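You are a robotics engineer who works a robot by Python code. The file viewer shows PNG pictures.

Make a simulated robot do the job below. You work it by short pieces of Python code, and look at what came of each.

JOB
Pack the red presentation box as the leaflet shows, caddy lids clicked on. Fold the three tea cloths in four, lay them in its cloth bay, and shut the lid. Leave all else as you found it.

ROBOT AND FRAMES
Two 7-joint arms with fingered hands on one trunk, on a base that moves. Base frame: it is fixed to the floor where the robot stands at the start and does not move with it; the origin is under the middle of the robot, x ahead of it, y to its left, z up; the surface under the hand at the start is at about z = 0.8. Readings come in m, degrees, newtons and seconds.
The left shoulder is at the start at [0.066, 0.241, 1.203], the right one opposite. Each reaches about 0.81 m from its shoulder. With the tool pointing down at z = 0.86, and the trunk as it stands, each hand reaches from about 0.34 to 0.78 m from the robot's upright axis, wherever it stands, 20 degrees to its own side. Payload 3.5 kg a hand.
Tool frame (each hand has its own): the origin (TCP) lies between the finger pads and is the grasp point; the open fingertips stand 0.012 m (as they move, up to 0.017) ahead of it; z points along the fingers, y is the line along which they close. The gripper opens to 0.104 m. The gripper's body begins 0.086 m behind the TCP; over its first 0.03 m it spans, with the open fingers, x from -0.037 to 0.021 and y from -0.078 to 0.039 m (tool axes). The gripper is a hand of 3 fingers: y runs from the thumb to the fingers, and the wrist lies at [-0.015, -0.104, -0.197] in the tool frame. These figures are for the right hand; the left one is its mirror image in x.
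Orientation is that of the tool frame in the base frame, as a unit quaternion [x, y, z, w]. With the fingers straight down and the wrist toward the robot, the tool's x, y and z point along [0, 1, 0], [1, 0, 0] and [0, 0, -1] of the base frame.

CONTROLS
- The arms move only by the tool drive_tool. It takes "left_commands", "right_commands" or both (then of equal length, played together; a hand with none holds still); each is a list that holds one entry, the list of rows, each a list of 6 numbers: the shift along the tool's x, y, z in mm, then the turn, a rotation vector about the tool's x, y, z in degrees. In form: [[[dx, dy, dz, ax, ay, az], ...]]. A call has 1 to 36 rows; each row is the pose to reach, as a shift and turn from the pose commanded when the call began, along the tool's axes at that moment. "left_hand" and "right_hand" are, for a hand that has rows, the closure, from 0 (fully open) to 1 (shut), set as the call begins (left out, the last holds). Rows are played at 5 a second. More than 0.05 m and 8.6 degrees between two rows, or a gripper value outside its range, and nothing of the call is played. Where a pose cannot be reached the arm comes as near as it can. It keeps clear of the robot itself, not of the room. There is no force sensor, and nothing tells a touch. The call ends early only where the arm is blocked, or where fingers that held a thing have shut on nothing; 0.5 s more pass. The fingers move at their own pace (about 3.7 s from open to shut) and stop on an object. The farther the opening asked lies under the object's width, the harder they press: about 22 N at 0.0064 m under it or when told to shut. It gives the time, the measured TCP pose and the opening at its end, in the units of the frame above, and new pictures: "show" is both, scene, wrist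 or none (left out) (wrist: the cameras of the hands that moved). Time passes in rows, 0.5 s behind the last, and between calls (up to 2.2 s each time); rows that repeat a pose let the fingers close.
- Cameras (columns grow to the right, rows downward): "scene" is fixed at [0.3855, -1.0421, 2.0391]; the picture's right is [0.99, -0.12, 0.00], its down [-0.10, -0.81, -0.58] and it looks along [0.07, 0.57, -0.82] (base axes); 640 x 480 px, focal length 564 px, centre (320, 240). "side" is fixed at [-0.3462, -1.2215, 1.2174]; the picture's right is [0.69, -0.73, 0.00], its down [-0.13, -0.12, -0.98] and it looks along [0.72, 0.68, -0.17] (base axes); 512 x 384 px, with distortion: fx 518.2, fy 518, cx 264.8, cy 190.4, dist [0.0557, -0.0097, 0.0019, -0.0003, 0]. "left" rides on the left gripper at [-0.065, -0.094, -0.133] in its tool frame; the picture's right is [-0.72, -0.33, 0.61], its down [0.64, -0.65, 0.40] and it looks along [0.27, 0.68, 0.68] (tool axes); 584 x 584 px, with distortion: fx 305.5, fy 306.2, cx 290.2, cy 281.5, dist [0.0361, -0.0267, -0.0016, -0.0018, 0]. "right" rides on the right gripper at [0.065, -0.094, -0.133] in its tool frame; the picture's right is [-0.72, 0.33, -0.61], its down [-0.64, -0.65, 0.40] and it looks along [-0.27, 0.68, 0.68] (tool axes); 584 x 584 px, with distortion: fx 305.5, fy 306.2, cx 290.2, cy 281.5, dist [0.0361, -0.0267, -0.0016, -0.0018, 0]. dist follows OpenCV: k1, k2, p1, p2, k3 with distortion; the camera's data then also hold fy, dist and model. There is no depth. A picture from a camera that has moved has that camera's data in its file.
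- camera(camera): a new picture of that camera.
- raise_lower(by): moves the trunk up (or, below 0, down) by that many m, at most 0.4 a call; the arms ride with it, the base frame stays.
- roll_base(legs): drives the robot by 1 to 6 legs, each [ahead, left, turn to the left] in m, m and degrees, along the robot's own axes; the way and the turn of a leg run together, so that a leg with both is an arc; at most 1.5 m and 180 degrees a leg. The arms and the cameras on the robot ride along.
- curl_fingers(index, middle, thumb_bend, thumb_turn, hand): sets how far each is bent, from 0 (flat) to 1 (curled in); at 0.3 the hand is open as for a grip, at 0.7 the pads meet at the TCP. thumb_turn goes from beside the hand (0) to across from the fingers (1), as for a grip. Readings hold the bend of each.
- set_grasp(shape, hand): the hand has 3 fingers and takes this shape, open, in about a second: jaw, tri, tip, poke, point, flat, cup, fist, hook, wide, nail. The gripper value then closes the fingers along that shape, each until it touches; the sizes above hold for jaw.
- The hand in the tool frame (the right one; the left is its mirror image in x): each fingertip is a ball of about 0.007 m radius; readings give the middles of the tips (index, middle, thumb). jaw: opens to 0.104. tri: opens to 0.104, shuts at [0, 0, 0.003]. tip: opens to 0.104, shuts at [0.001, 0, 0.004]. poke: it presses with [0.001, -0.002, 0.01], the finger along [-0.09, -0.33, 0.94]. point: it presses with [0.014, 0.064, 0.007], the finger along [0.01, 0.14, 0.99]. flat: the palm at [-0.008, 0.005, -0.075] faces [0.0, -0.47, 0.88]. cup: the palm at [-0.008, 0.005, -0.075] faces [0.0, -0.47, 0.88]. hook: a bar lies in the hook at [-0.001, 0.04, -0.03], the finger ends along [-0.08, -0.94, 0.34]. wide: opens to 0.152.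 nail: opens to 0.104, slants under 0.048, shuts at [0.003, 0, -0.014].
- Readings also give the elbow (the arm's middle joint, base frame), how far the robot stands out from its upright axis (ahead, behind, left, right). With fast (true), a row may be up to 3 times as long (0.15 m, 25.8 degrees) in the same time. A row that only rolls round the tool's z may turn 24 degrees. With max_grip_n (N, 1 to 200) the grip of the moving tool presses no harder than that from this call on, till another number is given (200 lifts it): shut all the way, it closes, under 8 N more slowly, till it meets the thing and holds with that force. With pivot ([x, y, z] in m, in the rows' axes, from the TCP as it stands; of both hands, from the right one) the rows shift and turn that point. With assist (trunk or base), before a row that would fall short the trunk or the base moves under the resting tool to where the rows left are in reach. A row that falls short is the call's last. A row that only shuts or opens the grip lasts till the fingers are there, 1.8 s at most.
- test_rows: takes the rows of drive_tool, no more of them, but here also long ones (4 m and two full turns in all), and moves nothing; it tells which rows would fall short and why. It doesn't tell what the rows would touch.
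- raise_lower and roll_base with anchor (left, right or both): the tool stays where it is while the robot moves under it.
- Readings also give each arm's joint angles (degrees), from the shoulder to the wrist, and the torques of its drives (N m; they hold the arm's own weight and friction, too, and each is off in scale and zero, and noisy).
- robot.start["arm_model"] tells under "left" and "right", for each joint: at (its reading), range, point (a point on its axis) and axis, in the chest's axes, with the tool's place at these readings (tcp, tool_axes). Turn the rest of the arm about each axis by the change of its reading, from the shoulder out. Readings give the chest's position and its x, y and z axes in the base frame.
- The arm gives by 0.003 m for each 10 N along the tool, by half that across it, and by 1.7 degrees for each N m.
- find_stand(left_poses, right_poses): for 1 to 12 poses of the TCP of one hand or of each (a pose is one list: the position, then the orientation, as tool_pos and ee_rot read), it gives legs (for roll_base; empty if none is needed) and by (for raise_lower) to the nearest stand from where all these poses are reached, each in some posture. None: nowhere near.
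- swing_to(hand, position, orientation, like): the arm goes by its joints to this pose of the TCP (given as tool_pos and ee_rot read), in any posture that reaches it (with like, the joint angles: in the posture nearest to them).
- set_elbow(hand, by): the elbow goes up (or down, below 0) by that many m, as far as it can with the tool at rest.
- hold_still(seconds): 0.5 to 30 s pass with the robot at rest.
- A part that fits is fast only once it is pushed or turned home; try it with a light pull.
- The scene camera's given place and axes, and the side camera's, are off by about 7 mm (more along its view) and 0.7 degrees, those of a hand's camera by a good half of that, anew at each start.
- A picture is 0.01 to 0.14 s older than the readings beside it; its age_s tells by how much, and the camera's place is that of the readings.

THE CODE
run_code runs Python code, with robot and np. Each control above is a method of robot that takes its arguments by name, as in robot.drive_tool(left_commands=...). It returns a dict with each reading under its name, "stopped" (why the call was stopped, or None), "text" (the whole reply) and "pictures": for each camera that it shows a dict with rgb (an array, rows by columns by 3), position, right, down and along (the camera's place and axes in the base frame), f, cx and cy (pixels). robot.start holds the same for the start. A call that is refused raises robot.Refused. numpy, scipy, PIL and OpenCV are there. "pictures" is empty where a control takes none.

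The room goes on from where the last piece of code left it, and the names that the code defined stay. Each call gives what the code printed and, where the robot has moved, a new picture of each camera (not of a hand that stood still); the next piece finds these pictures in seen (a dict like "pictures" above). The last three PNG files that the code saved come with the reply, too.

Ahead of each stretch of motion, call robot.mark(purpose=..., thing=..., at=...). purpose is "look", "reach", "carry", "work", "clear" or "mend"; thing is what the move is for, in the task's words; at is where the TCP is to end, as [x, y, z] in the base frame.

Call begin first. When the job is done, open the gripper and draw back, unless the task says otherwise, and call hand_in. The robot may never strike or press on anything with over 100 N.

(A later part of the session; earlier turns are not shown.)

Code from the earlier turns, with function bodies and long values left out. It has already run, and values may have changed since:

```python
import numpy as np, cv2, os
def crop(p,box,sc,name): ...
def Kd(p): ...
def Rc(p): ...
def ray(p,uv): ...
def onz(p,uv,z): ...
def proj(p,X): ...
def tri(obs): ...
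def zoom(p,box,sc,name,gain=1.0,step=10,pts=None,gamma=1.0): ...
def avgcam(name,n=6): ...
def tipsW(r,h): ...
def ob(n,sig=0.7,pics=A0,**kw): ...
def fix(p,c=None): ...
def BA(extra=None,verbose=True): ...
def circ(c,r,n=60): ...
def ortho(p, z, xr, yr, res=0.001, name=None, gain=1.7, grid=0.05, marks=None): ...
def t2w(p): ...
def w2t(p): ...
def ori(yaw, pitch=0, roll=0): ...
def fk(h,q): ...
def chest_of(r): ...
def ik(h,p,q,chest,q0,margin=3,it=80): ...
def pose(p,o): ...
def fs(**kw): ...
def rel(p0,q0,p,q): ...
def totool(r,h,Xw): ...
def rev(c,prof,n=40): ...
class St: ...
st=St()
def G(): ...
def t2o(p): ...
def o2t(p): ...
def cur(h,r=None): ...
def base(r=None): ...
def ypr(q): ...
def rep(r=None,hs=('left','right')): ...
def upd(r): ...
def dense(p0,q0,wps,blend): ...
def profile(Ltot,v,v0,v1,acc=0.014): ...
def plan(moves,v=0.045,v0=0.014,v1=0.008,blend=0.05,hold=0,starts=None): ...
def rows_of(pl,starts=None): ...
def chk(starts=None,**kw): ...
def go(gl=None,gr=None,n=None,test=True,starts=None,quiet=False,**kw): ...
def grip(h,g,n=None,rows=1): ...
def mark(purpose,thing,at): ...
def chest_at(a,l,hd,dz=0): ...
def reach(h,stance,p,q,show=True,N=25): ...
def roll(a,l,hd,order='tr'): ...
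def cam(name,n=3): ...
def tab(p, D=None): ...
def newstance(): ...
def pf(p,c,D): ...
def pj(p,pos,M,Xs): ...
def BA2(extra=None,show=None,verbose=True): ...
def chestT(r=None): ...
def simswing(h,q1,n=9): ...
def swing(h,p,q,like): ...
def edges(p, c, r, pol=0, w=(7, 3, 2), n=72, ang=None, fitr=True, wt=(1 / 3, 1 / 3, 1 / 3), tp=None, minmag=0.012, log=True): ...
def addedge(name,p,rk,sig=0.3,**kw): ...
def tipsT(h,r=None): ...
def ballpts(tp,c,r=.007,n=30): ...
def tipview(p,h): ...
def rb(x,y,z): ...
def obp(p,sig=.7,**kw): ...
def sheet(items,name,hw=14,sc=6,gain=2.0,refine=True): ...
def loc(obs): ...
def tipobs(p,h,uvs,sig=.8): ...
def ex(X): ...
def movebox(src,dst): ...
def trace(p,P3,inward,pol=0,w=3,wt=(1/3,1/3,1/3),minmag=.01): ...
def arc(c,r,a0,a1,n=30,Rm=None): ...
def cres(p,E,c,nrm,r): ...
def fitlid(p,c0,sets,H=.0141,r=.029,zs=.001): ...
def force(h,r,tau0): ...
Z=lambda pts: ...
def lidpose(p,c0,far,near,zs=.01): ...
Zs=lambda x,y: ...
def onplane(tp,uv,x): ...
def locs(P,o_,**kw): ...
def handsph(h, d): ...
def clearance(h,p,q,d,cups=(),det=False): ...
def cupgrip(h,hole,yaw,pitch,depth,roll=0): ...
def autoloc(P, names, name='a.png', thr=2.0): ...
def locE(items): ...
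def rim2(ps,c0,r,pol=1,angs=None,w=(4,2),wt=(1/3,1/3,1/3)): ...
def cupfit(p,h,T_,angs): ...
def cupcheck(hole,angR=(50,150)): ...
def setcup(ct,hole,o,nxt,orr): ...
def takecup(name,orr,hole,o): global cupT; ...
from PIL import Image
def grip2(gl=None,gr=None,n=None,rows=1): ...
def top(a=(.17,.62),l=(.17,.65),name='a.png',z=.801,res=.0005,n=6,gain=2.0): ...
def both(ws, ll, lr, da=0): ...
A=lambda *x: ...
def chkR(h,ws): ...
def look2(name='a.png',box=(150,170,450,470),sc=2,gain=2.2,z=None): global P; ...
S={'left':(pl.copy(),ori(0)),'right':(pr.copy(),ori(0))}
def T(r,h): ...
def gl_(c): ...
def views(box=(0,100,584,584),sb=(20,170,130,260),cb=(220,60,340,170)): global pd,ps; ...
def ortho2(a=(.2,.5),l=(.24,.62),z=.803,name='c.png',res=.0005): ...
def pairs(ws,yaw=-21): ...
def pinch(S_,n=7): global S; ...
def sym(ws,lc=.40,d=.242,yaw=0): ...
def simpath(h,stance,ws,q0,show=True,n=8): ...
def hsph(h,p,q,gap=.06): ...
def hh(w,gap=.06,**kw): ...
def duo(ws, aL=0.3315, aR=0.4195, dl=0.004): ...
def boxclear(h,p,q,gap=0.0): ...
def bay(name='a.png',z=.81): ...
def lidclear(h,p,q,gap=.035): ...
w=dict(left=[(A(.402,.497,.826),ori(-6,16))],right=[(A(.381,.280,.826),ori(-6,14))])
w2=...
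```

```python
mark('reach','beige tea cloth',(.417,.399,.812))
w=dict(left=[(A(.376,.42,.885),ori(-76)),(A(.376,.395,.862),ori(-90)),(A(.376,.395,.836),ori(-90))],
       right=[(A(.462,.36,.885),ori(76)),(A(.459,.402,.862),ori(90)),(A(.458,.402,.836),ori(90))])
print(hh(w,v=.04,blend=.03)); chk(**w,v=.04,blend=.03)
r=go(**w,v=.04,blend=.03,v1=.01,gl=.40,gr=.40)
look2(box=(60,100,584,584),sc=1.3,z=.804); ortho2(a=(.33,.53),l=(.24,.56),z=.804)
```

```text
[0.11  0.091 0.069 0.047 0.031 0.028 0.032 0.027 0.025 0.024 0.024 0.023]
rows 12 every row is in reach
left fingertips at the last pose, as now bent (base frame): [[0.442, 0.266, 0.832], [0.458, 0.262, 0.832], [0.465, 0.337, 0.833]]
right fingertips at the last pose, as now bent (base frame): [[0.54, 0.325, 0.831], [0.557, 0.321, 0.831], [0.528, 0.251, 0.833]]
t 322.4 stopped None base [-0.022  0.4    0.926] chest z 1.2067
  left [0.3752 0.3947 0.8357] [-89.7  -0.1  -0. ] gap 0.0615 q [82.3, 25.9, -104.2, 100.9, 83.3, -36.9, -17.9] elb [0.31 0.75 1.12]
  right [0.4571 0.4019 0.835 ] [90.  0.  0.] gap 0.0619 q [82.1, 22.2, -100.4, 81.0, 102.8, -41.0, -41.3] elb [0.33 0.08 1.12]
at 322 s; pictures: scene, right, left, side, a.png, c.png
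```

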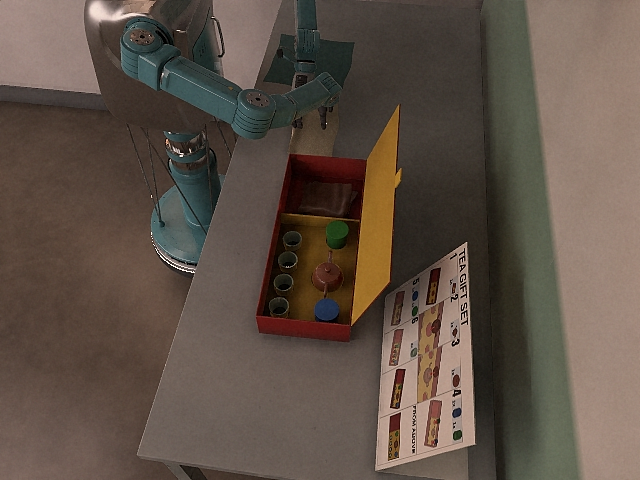

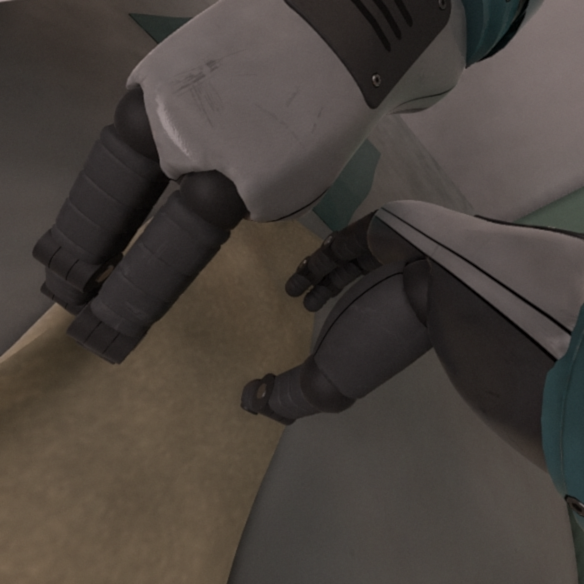

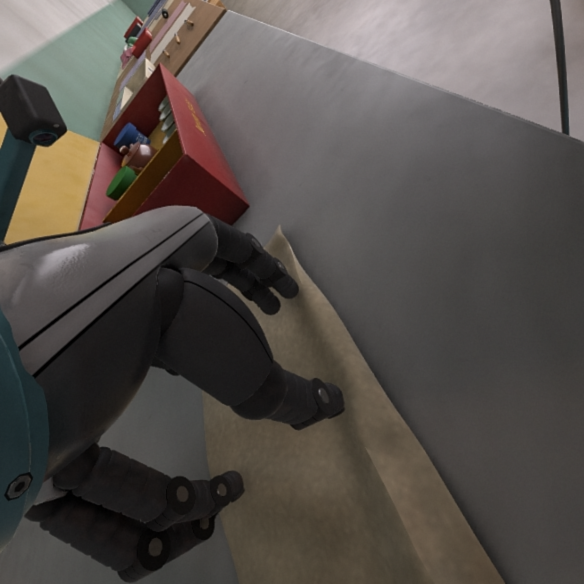

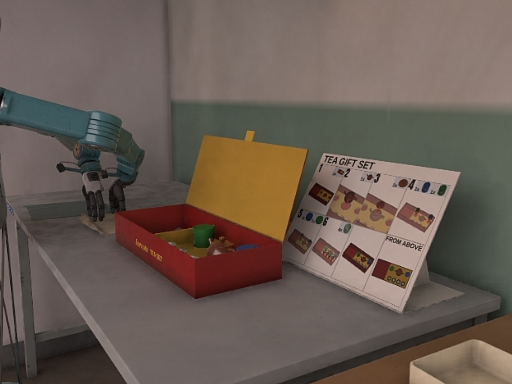

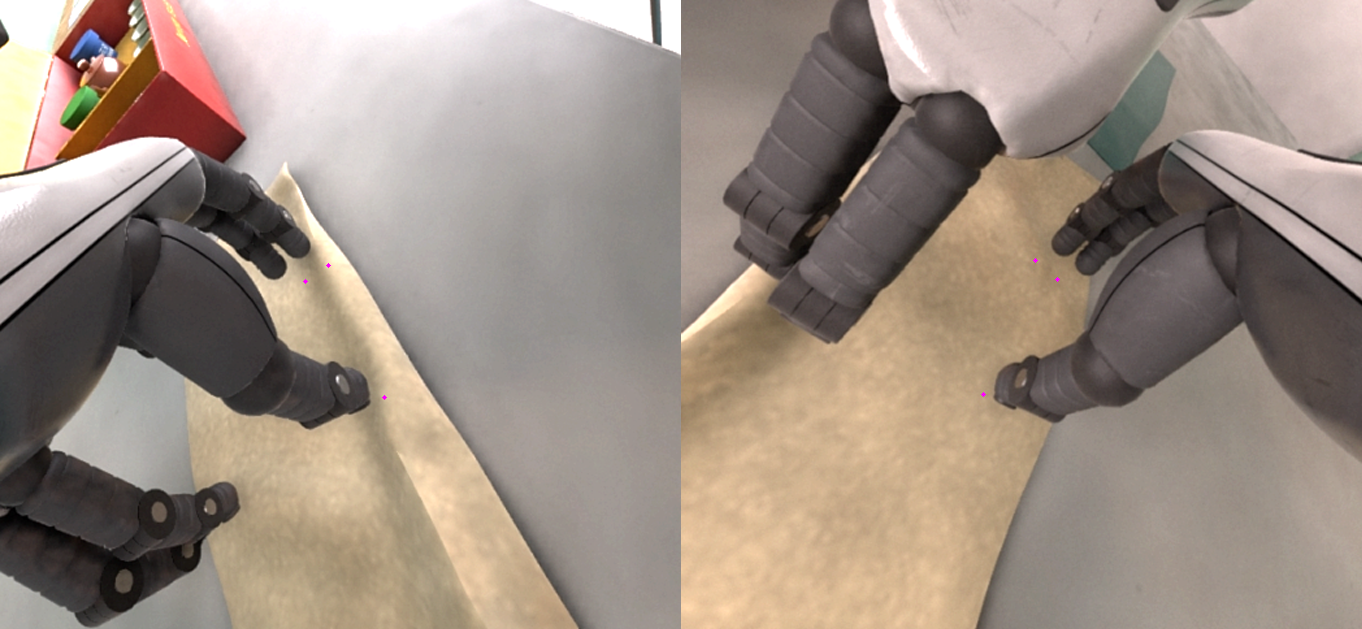

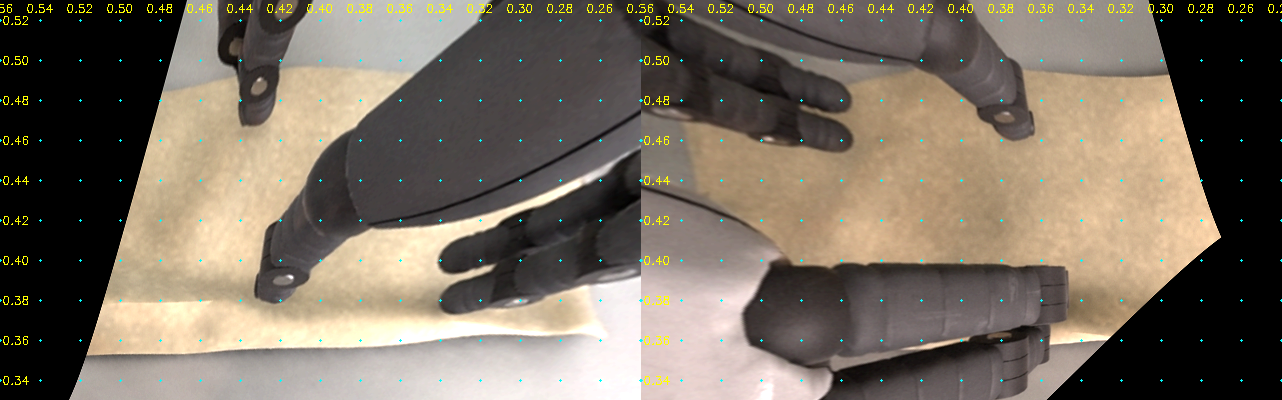

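```python
mark('work','beige tea cloth',(.418,.399,.812))
r=pinch(dict(left=(A(.3765,.396,.8105),ori(-90,.7)),right=(A(.460,.402,.8105),ori(90,.7))))
look2(box=(60,100,584,584),sc=1.3)
```

```text
t 323.6 stopped None base [-0.022  0.4    0.926] chest z 1.2068
  left [0.3773 0.3957 0.8126] [-90.2   0.5   0.1] gap 0.0617 q [79.2, 25.4, -104.5, 97.4, 84.0, -35.0, -22.4] elb [0.31 0.75 1.11]
  right [0.4598 0.4026 0.8133] [90.   0.6 -0. ] gap 0.0622 q [78.7, 21.0, -99.4, 77.1, 103.3, -40.3, -45.4] elb [0.32 0.08 1.11]
left [0.8086, 0.8089, 0.8095] [ 0.4 -0.6  2.8]
right [0.8095, 0.8096, 0.8106] [ 0.1 -0.1  3.9]
t 326.9 stopped None base [-0.022  0.4    0.926] chest z 1.2067
  left [0.3778 0.3955 0.8135] [-90.    0.6   0.2] gap 0.0 q [79.3, 25.3, -104.4, 97.4, 84.0, -35.1, -22.3] elb [0.31 0.75 1.11]
  right [0.4596 0.4034 0.8143] [89.8  0.6  0.1] gap 0.0 q [78.8, 20.9, -99.4, 77.1, 103.3, -40.4, -45.2] elb [0.32 0.08 1.11]
  tips [[-0.0074, 0.0016, 0.0035], [0.0113, 0.003, 0.0038], [0.0009, -0.0149, 0.004]] [0.7, 0.71, 0.7, 1.0]
  tips [[0.0061, 0.0001, 0.0027], [-0.0113, 0.0037, 0.0034], [-0.0007, -0.0153, 0.0045]] [0.71, 0.71, 0.67, 1.0]
at 327 s; pictures: scene, right, left, side, a.png
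```

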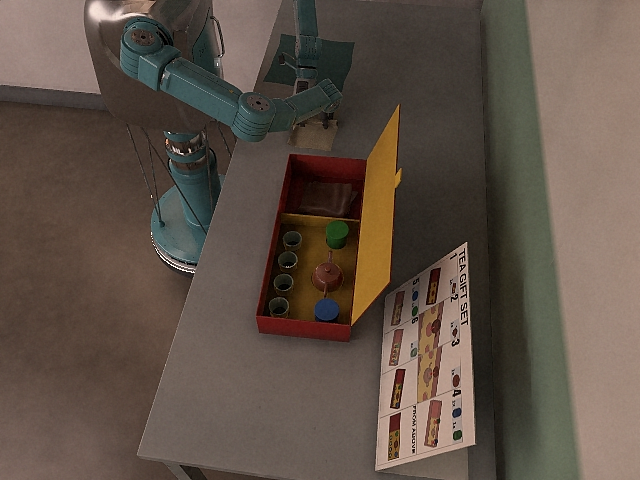

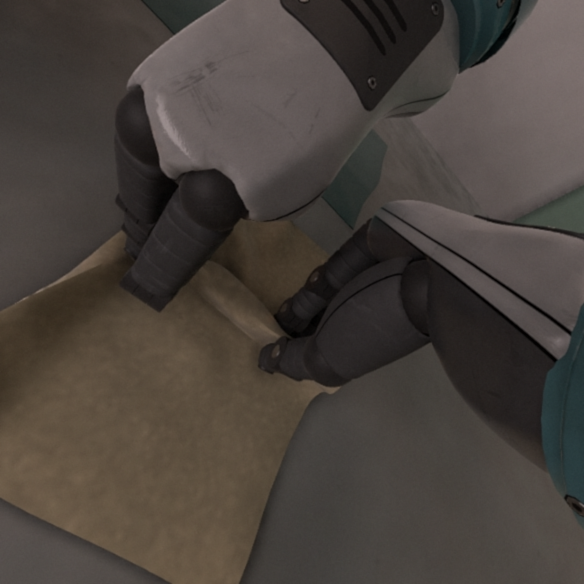

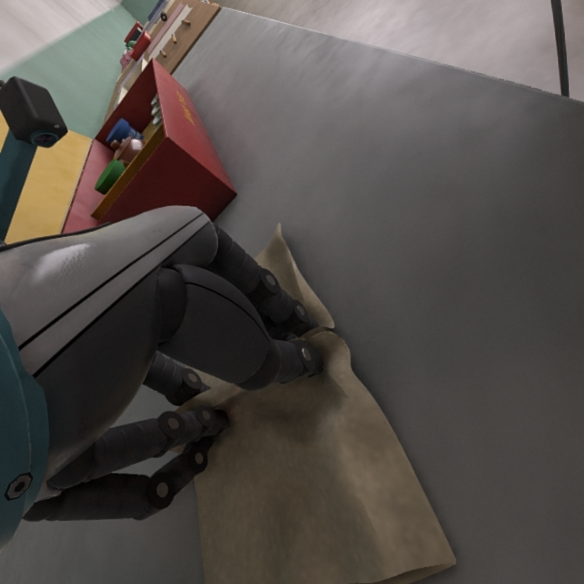

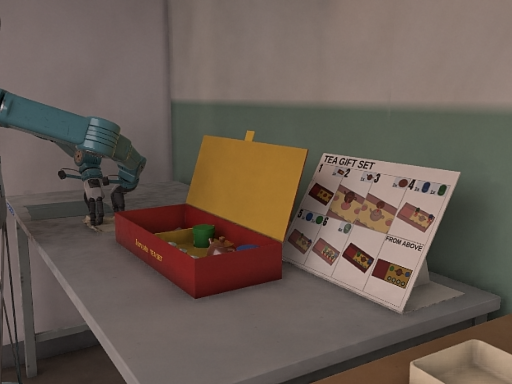

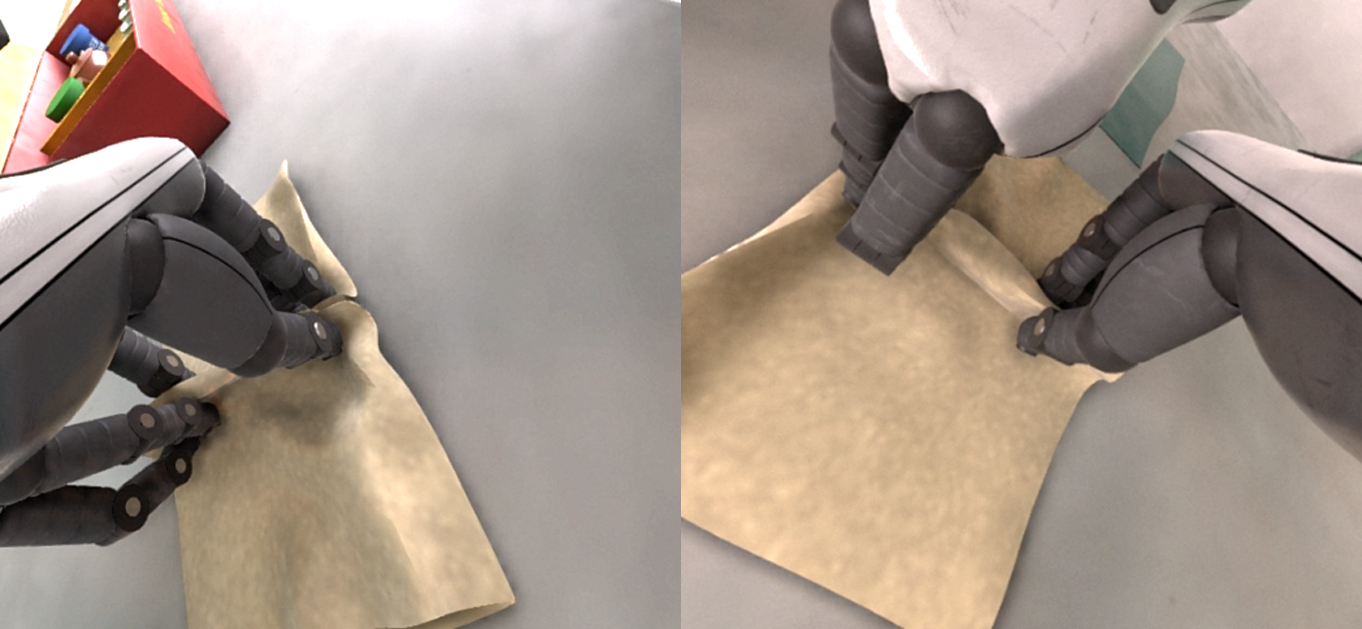

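```python
D2=lambda ws:duo(ws,aL=.3765,aR=.460,dl=-.006)
r=go(**D2([(0,.399,.87)]),starts=S,v=.018,v0=.006,v1=.012,n=14)
views(box=(60,100,584,584),sb=(50,160,170,260),cb=(260,60,390,180))
```

```text
t 328.3 stopped None base [-0.022  0.4    0.926] chest z 1.2066
  left [0.3773 0.3968 0.8704] [-90.2  -0.1   0.1] gap 0.0 q [86.0, 27.3, -102.3, 104.0, 86.2, -40.0, -17.4] elb [0.31 0.76 1.14]
  right [0.4597 0.4023 0.8707] [89.8 -0.1  0.1] gap 0.0 q [86.1, 23.3, -99.5, 84.1, 103.7, -43.5, -38.3] elb [0.33 0.07 1.14]
at 328 s; pictures: scene, right, left, side, a.png, b.png
```

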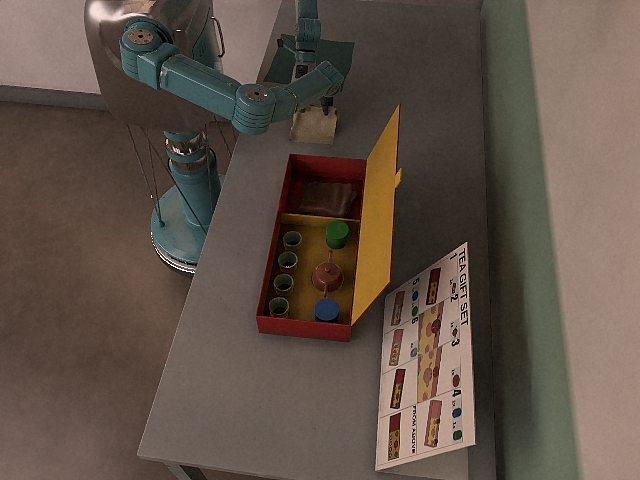

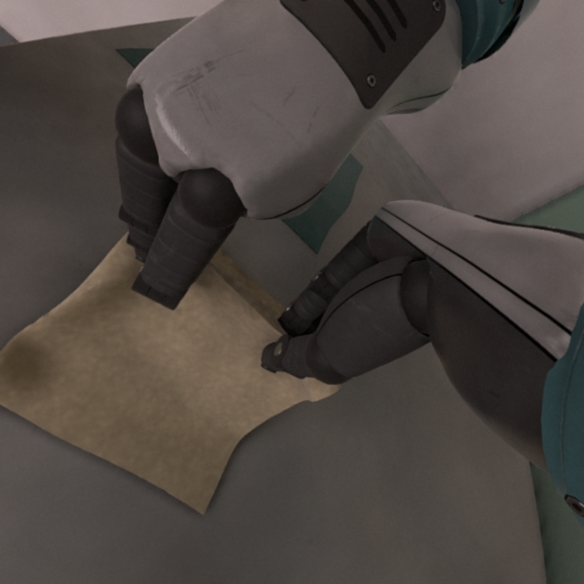

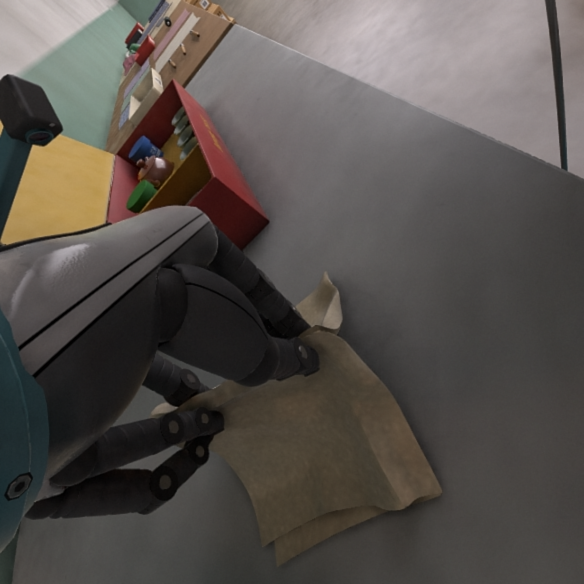

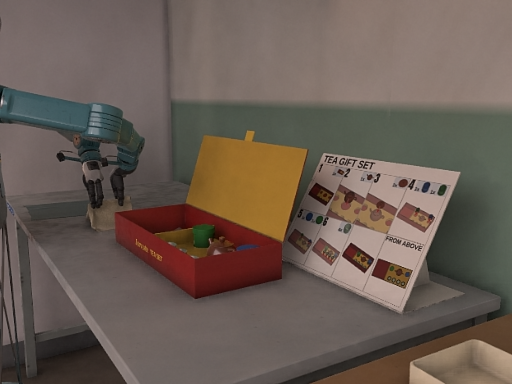

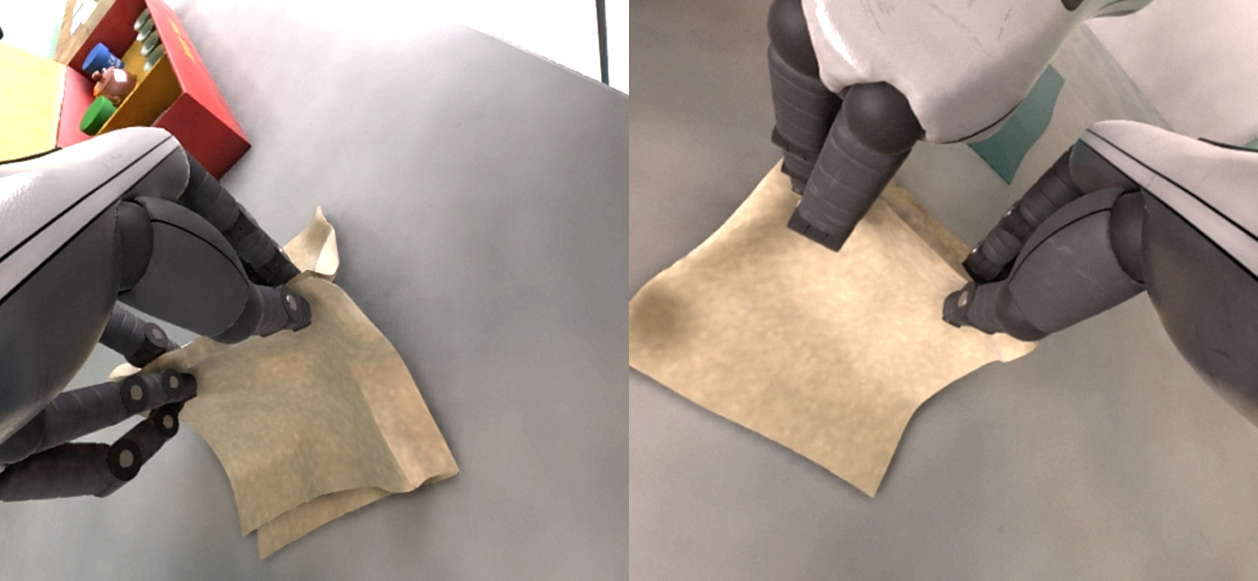

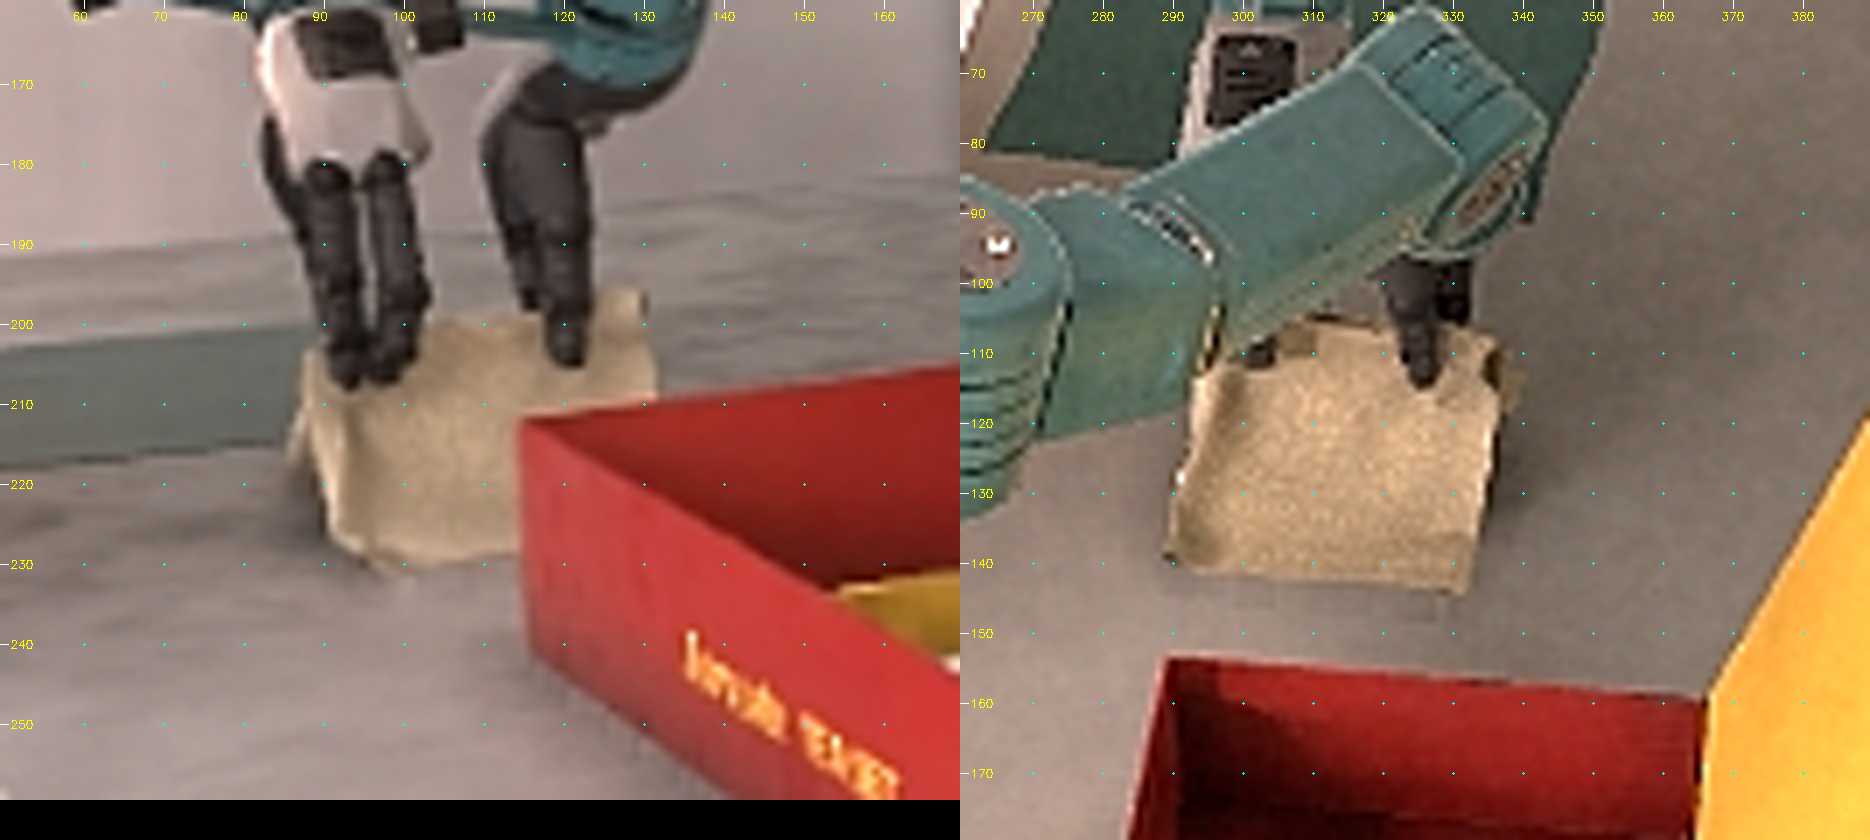

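```python
mark('carry','beige tea cloth',(.49,.06,.845))
r=go(**D2([(.01,.40,.925),(.072,.425,.968)]),v=.028,v0=.012,v1=.008,blend=.04)
roll(-.022,.215,0.9); newstance()
views(box=(60,100,584,584),sb=(80,130,200,250),cb=(260,70,390,190))
P={k:cam(k,3) for k in('left','right')}
o_=sheet([(P[c],n) for c,ns in dict(left=['FL','FR','BR','LR','FRb'],right=['BL','FL','LL']).items() for n in ns],'c.png')
```

```text
t 330.3 stopped None base [-0.022  0.4    0.926] chest z 1.2067
  left [0.4488 0.4213 0.9687] [-90.3  -0.    0.1] gap 0.0 q [93.5, 28.4, -91.9, 93.1, 105.6, -54.0, -33.0] elb [0.32 0.76 1.18]
  right [0.5323 0.4281 0.9684] [90.2 -0.   0.1] gap 0.0 q [92.7, 12.0, -89.5, 61.1, 112.9, -60.4, -47.9] elb [0.35 0.13 1.18]
[[-0.0025, -0.185, 0.0]]
t 332.6 stopped None base [-0.02   0.217  1.126] chest z 1.2067
  left [0.4497 0.2405 0.9684] [-90.2  -0.    0.1] gap 0.0 q [93.5, 28.4, -92.0, 93.1, 105.6, -53.9, -33.0] elb [0.32 0.58 1.18]
  right [0.5331 0.2477 0.9683] [90.3 -0.   0.1] gap 0.0 q [92.7, 12.0, -89.5, 61.2, 112.9, -60.4, -47.9] elb [ 0.35 -0.05  1.18]
at 334 s; pictures: scene, right, left, side, a.png, b.png, c.png
```

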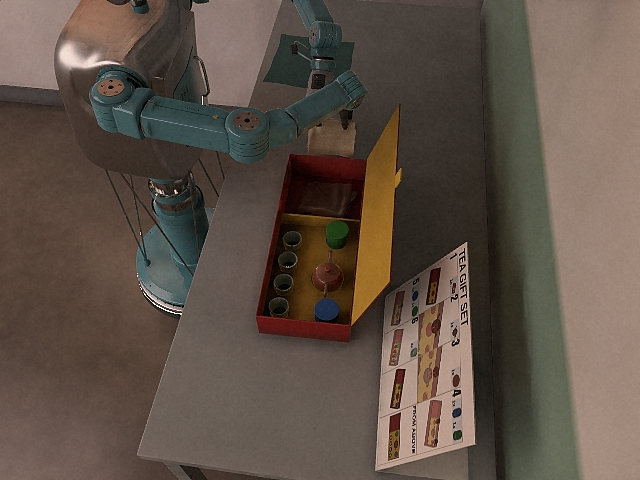

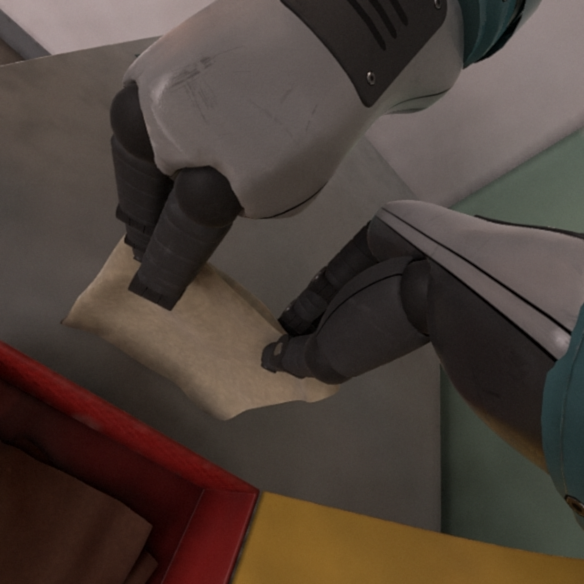

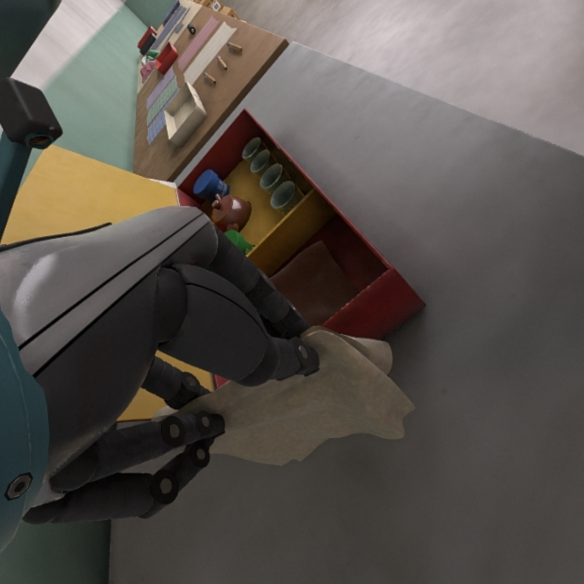

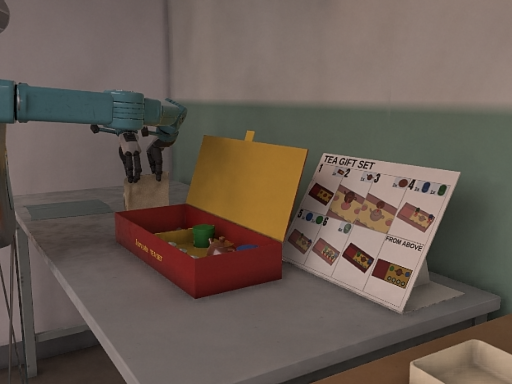

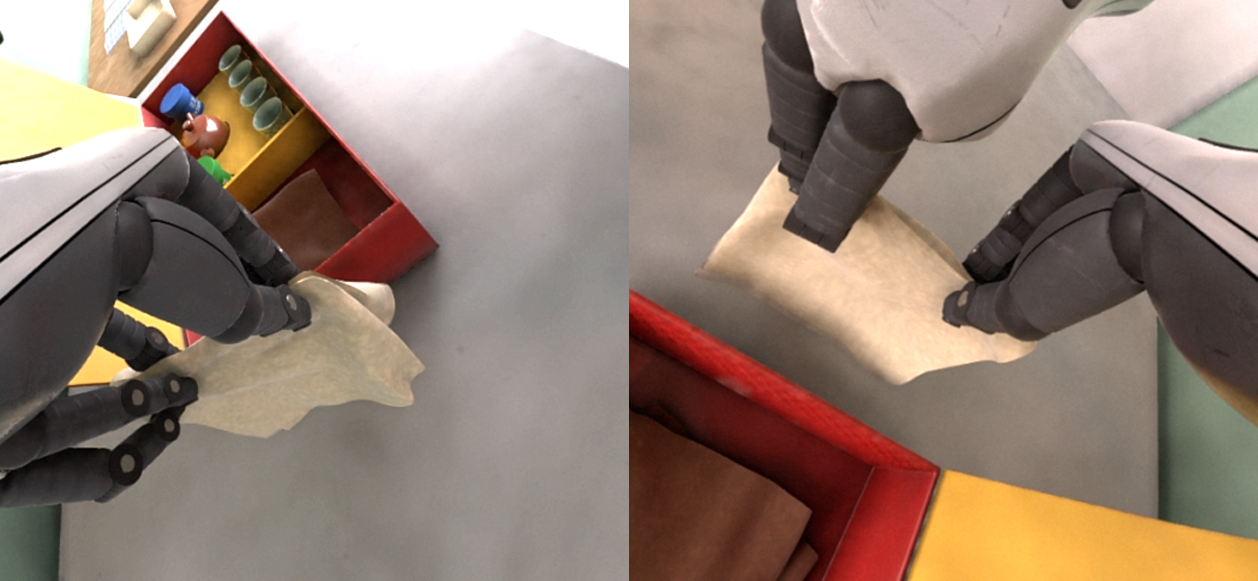

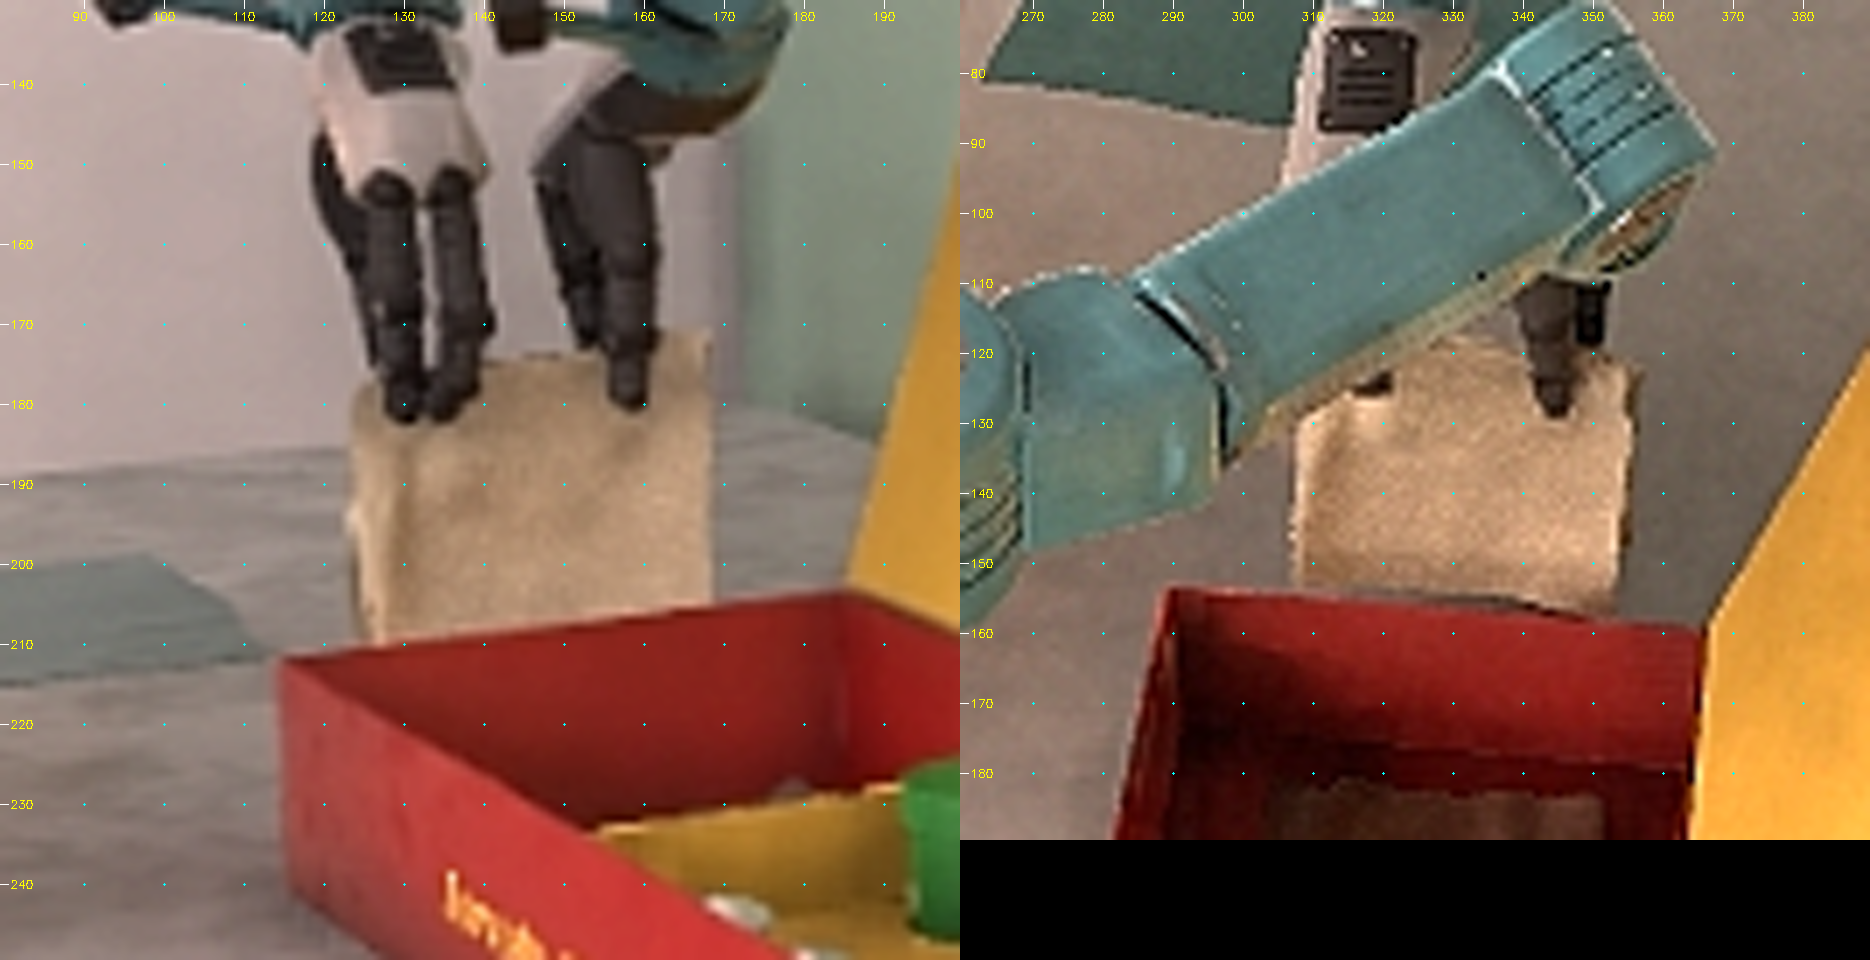

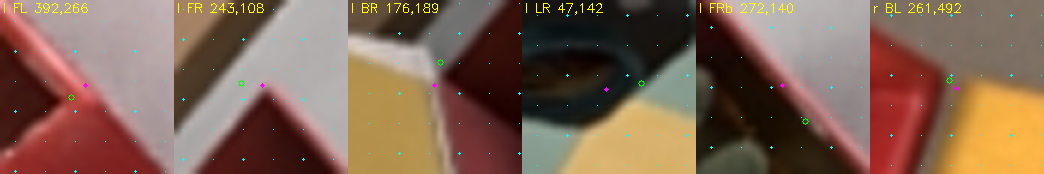

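```python
loc([(P['left'],'FL',A(393.5,268)),(P['left'],'FR',A(243.5,109)),(P['left'],'LR',A(50.5,144)),(P['right'],'BL',A(259.5,490.5))]); rep()
D3=lambda ws:duo(ws,aL=.4485,aR=.532,dl=-.003)
w=D3([(0,.195,.962),(0,.15,.947),(0,.118,.908),(0,.090,.877),(0,.059,.854)]); chk(**w)
r=go(**w,v=.02,v0=.01,v1=.006,blend=.025)
P={k:cam(k,6) for k in('left','right')}
i1=zoom(P['left'],(150,250,560,584),2,None,gain=3.0,gamma=.8,step=0); i2=zoom(P['right'],(60,120,400,454),2,None,gain=2.6,gamma=.8,step=0)
Image.fromarray(np.hstack([i1,i2])).save('a.png')
```

```text
D [-2.1  6.5] 1.29 res [-0.6 -1.7  0.1 -1.3 -4.  -1.6  1.5 -0.4] base [-0.02   0.216  1.13 ]
t 332.6 stopped None base [-0.02   0.216  1.13 ] chest z 1.2067
  left [0.4502 0.2394 0.9684] [-90.2  -0.    0.1] gap 0.0 q [93.5, 28.4, -92.0, 93.1, 105.6, -53.9, -33.0] elb [0.32 0.58 1.18]
  right [0.5335 0.2465 0.9683] [90.3 -0.   0.1] gap 0.0 q [92.7, 12.0, -89.5, 61.2, 112.9, -60.4, -47.9] elb [ 0.35 -0.05  1.18]
rows 9 every row is in reach
left fingertips at the last pose, as now bent (base frame): [[0.444, -0.046, 0.85], [0.458, -0.049, 0.849], [0.453, -0.032, 0.85]]
right fingertips at the last pose, as now bent (base frame): [[0.528, -0.059, 0.851], [0.539, -0.061, 0.851], [0.527, -0.074, 0.85]]
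t 337.4 stopped None base [-0.02   0.216  1.13 ] chest z 1.2069
  left [0.4488 0.0571 0.8536] [-90.   -0.1   0.1] gap 0.0 q [79.1, -7.4, -93.6, 56.2, 96.1, -46.9, -35.2] elb [0.32 0.39 1.11]
  right [0.5314 0.0594 0.8536] [89.8 -0.   0.1] gap 0.0 q [79.2, 34.1, -88.2, 64.4, 116.1, -59.7, -71.7] elb [ 0.3  -0.16  1.12]
at 337 s; pictures: scene, right, left, side, a.png
```

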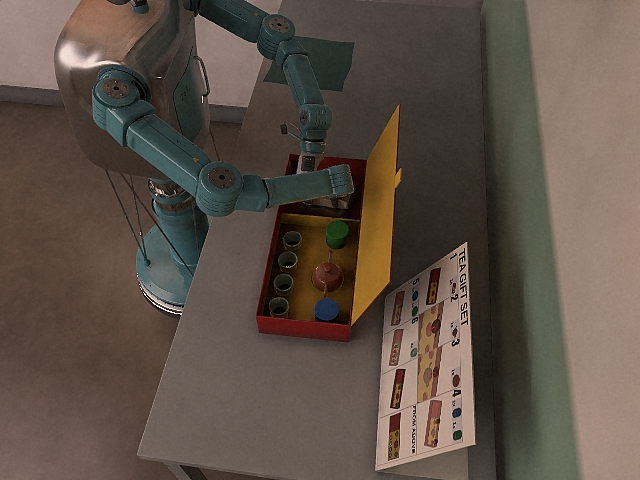

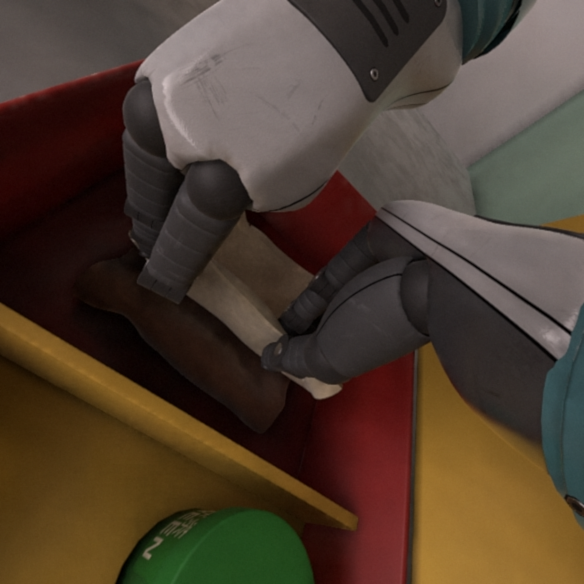

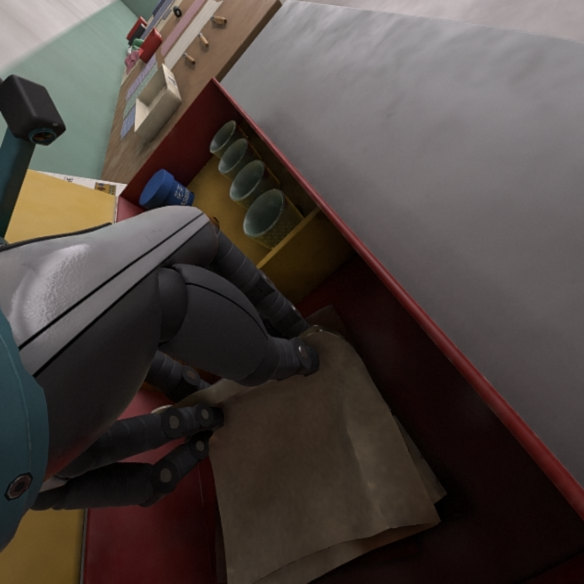

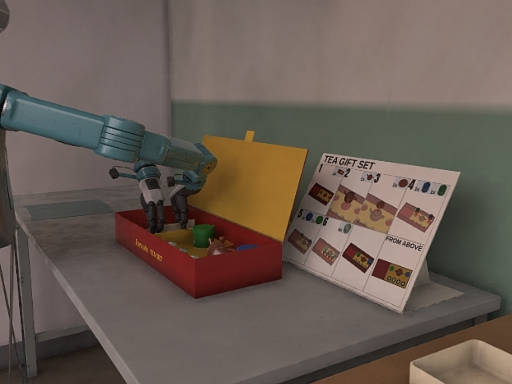

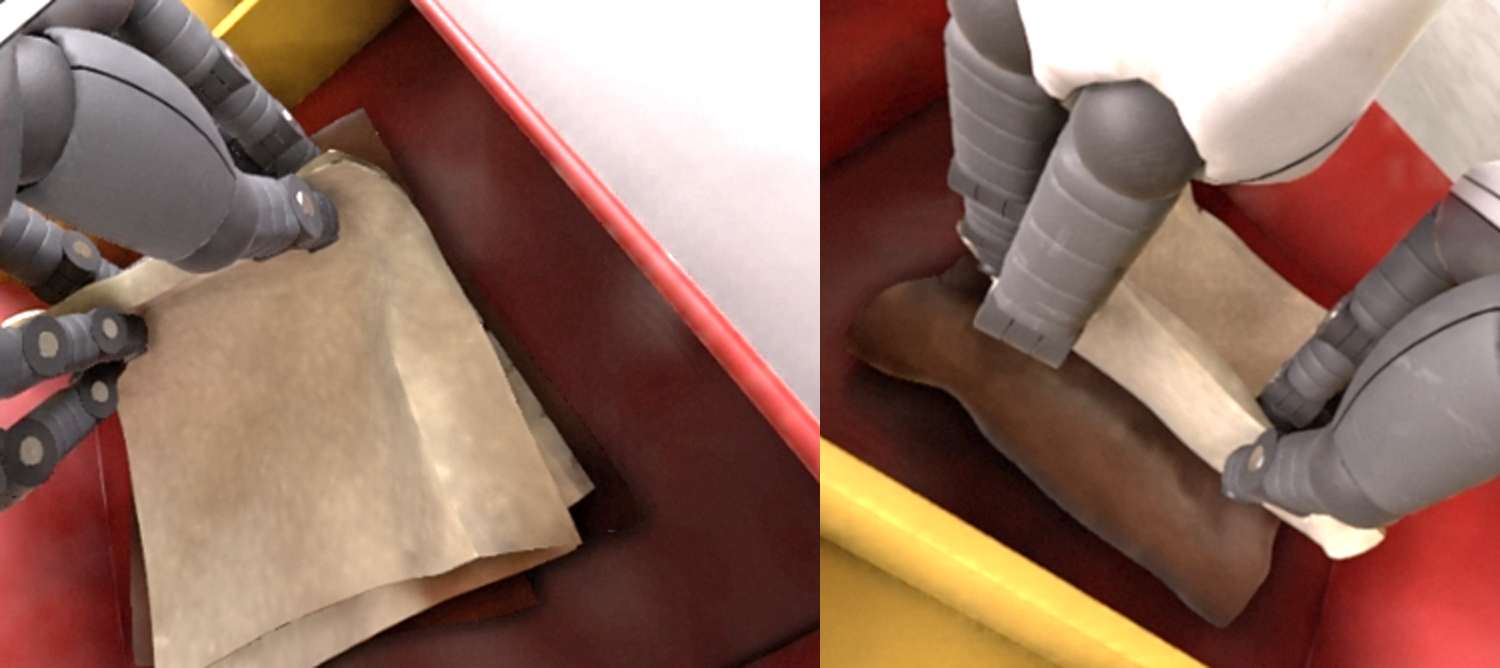

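```python
r=go(**D3([(0,.056,.848)]),v0=.006,v1=.004)
mark('clear','beige tea cloth',(.47,.12,.955))
r=grip2(.76,.76)
w=dict(left=[(A(.4485,.050,.875),ori(-90)),(A(.4485,.06,.925),ori(-88)),(A(.44,.17,.955),ori(-60))],right=[(A(.532,.053,.875),ori(90)),(A(.53,.052,.925),ori(88)),(A(.50,.04,.955),ori(60))])
print(hh(w,gap=.025))
r=go(**w,v=.035,v0=.01,v1=.012,blend=.025)
P={k:cam(k,8) for k in('left','right')}
def bay(name='a.png',z=.81,g=(4.5,3.5)):
    i=[ortho(tab(P[k]),z,(.37,.63),(-.03,.21),.0004,None,gain=gg,grid=.02) for k,gg in zip(('left','right'),g)]
    Image.fromarray(np.hstack(i)).save(name)
bay(z=.828,g=(2.8,2.4))
for stn in((-.05,.60,1),(-.06,.64,1)):
  print(stn)
  for h,l,y in(('left',.818,-1),('right',.595,1)):
    p0=cur(h)[0]+A(stn[0]+.02,stn[1]-.216,0); l2=l-.706+stn[1]
    simpath(h,stn,[(p0,cur(h)[1]),(A(.36,l,.87),ori(0)),(A(.36,l,.811),ori(0)),(A(.325,l2,.93),ori(0,5)),(A(.51,l2,.826),ori(0)),(A(.425 if h=='left' else .51,stn[1],.811),ori(90*y))],st.r[h+'_joint angles'])
```

```text
t 338.3 stopped None base [-0.02   0.216  1.13 ] chest z 1.2069
  left [0.4486 0.0543 0.8485] [-90.   -0.1   0.1] gap 0.0 q [78.4, -8.2, -93.6, 54.9, 95.9, -46.7, -36.0] elb [0.32 0.39 1.11]
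  right [0.5317 0.0572 0.8479] [90.2  0.1 -0.1] gap 0.0 q [78.5, 33.9, -87.9, 63.5, 116.1, -59.7, -73.1] elb [ 0.3  -0.16  1.12]
t 339.5 stopped None base [-0.02   0.216  1.13 ] chest z 1.2069
  left [0.4481 0.0544 0.8483] [-90.   -0.1  -0. ] gap 0.0267 q [78.4, -8.2, -93.5, 54.9, 96.0, -46.7, -36.0] elb [0.32 0.39 1.11]
  right [0.5329 0.0576 0.8488] [90.2  0.1 -0.2] gap 0.0237 q [78.6, 33.7, -87.8, 63.1, 116.2, -59.9, -73.2] elb [ 0.3  -0.16  1.12]
  tips [[-0.0062, 0.0203, 0.0042], [0.0102, 0.0192, 0.0031], [0.0001, -0.0222, 0.0038]] [0.6, 0.61, 0.6, 1.0]
  tips [[0.0062, 0.0199, 0.0041], [-0.0107, 0.0194, 0.0036], [0.0001, -0.0203, 0.0034]] [0.6, 0.6, 0.61, 1.0]
[0.026 0.025 0.023 0.017 0.022 0.02  0.03  0.038 0.042]
t 341.9 stopped None base [-0.02   0.216  1.13 ] chest z 1.2076
  left [0.4399 0.1706 0.955 ] [-59.8   0.2  -0.1] gap 0.0267 q [96.3, 19.7, -98.9, 102.1, 69.6, -47.4, 29.9] elb [0.33 0.54 1.2 ]
  right [0.5002 0.041  0.9552] [60.  -0.1  0.3] gap 0.0237 q [92.5, 52.9, -93.4, 99.6, 96.1, -47.6, -16.4] elb [ 0.26 -0.24  1.19]
(-0.05, 0.6, 1)
  l [0.41  0.555 0.955] [-60.   0.  -0.] err 0.0 [ 97.  20. -99. 102.  70. -48.  30.] elb [0.3  0.92 1.2 ]
  l [0.36  0.818 0.87 ] [0. 0. 0.] err 0.0 [  81.   59. -105.  134.   25.  -72.   89.] elb [0.18 1.09 1.15]
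  l [0.36  0.818 0.811] [0. 0. 0.] err 0.0001 [  74.   56. -108.  127.   16.  -67.   93.] elb [0.18 1.08 1.12]
  l [0.325 0.712 0.93 ] [0. 5. 0.] err 0.0072 [  75.   36.  -91.  141.   27. -104.   97.] elb [0.25 1.   1.1 ]
  l [0.51  0.712 0.826] [0. 0. 0.] err 0.0 [ 74.  28. -91.  91.  32. -66.  77.] elb [0.27 0.96 1.09]
  l [0.425 0.6   0.811] [-90.   0.   0.] err 0.0002 [  80.   19. -102.   77.  105.  -40.  -46.] elb [0.29 0.92 1.11]
  r [0.47  0.425 0.955] [60. -0.  0.] err 0.0 [ 93.  53. -93. 100.  96. -48. -16.] elb [0.23 0.14 1.19]
  r [0.36  0.595 0.87 ] [0. 0. 0.] err 0.0001 [ 76.  17. -98. 118.  29. -96. 102.] elb [0.3  0.3  1.09]
  r [0.36  0.595 0.811] [0. 0. 0.] err 0.0001 [  70.   16. -103.  111.   22.  -90.  104.] elb [0.28 0.31 1.06]
  r [0.325 0.489 0.93 ] [0. 5. 0.] err 0.0131 [  84.   36.  -99.  141.   31. -101.  105.] elb [0.28 0.21 1.14]
  r [0.51  0.489 0.826] [0. 0. 0.] err 0.0 [  80.   30. -101.   93.   34.  -63.   84.] elb [0.28 0.24 1.12]
  r [0.51  0.6   0.811] [90.  0.  0.] err 0.0002 [ 78.   8. -94.  45. 117. -52. -68.] elb [0.3  0.35 1.1 ]
(-0.06, 0.64, 1)
  l [0.4   0.595 0.955] [-60.   0.  -0.] err 0.0 [ 97.  20. -99. 102.  70. -48.  30.] elb [0.29 0.96 1.2 ]
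  l [0.36  0.818 0.87 ] [0. 0. 0.] err 0.0 [  81.   50. -104.  131.   27.  -77.   93.] elb [0.2  1.1  1.14]
  l [0.36  0.818 0.811] [0. 0. 0.] err 0.0001 [  74.   47. -107.  124.   18.  -72.   96.] elb [0.2  1.09 1.11]
  l [0.325 0.752 0.93 ] [0. 5. 0.] err 0.0007 [ 82.  37. -98. 141.  28. -99. 102.] elb [0.25 1.04 1.13]
  l [0.51  0.752 0.826] [0. 0. 0.] err 0.0 [ 79.  26. -98.  88.  35. -62.  80.] elb [0.27 0.99 1.11]
  l [0.425 0.64  0.811] [-90.   0.   0.] err 0.0002 [  82.   17. -104.   73.  110.  -39.  -49.] elb [0.28 0.95 1.12]
  r [0.46  0.465 0.955] [60. -0.  0.] err 0.0 [ 93.  53. -93. 100.  96. -48. -16.] elb [0.22 0.18 1.19]
  r [0.36  0.595 0.87 ] [0. 0. 0.] err 0.0001 [ 76.  25. -98. 122.  28. -93. 100.] elb [0.28 0.3  1.1 ]
  r [0.36  0.595 0.811] [0. 0. 0.] err 0.0001 [  71.   24. -102.  115.   21.  -87.  101.] elb [0.26 0.31 1.07]
  r [0.325 0.529 0.93 ] [0. 5. 0.] err 0.0067 [  82.   38.  -97.  141.   29. -100.  102.] elb [0.26 0.24 1.13]
  r [0.51  0.529 0.826] [0. 0. 0.] err 0.0 [ 79.  29. -98.  91.  35. -63.  81.] elb [0.27 0.28 1.11]
  r [0.51  0.64  0.811] [90.  0.  0.] err 0.0002 [ 77.   5. -91.  38. 116. -55. -72.] elb [0.29 0.41 1.1 ]
at 342 s; pictures: scene, right, left, side, a.png
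```

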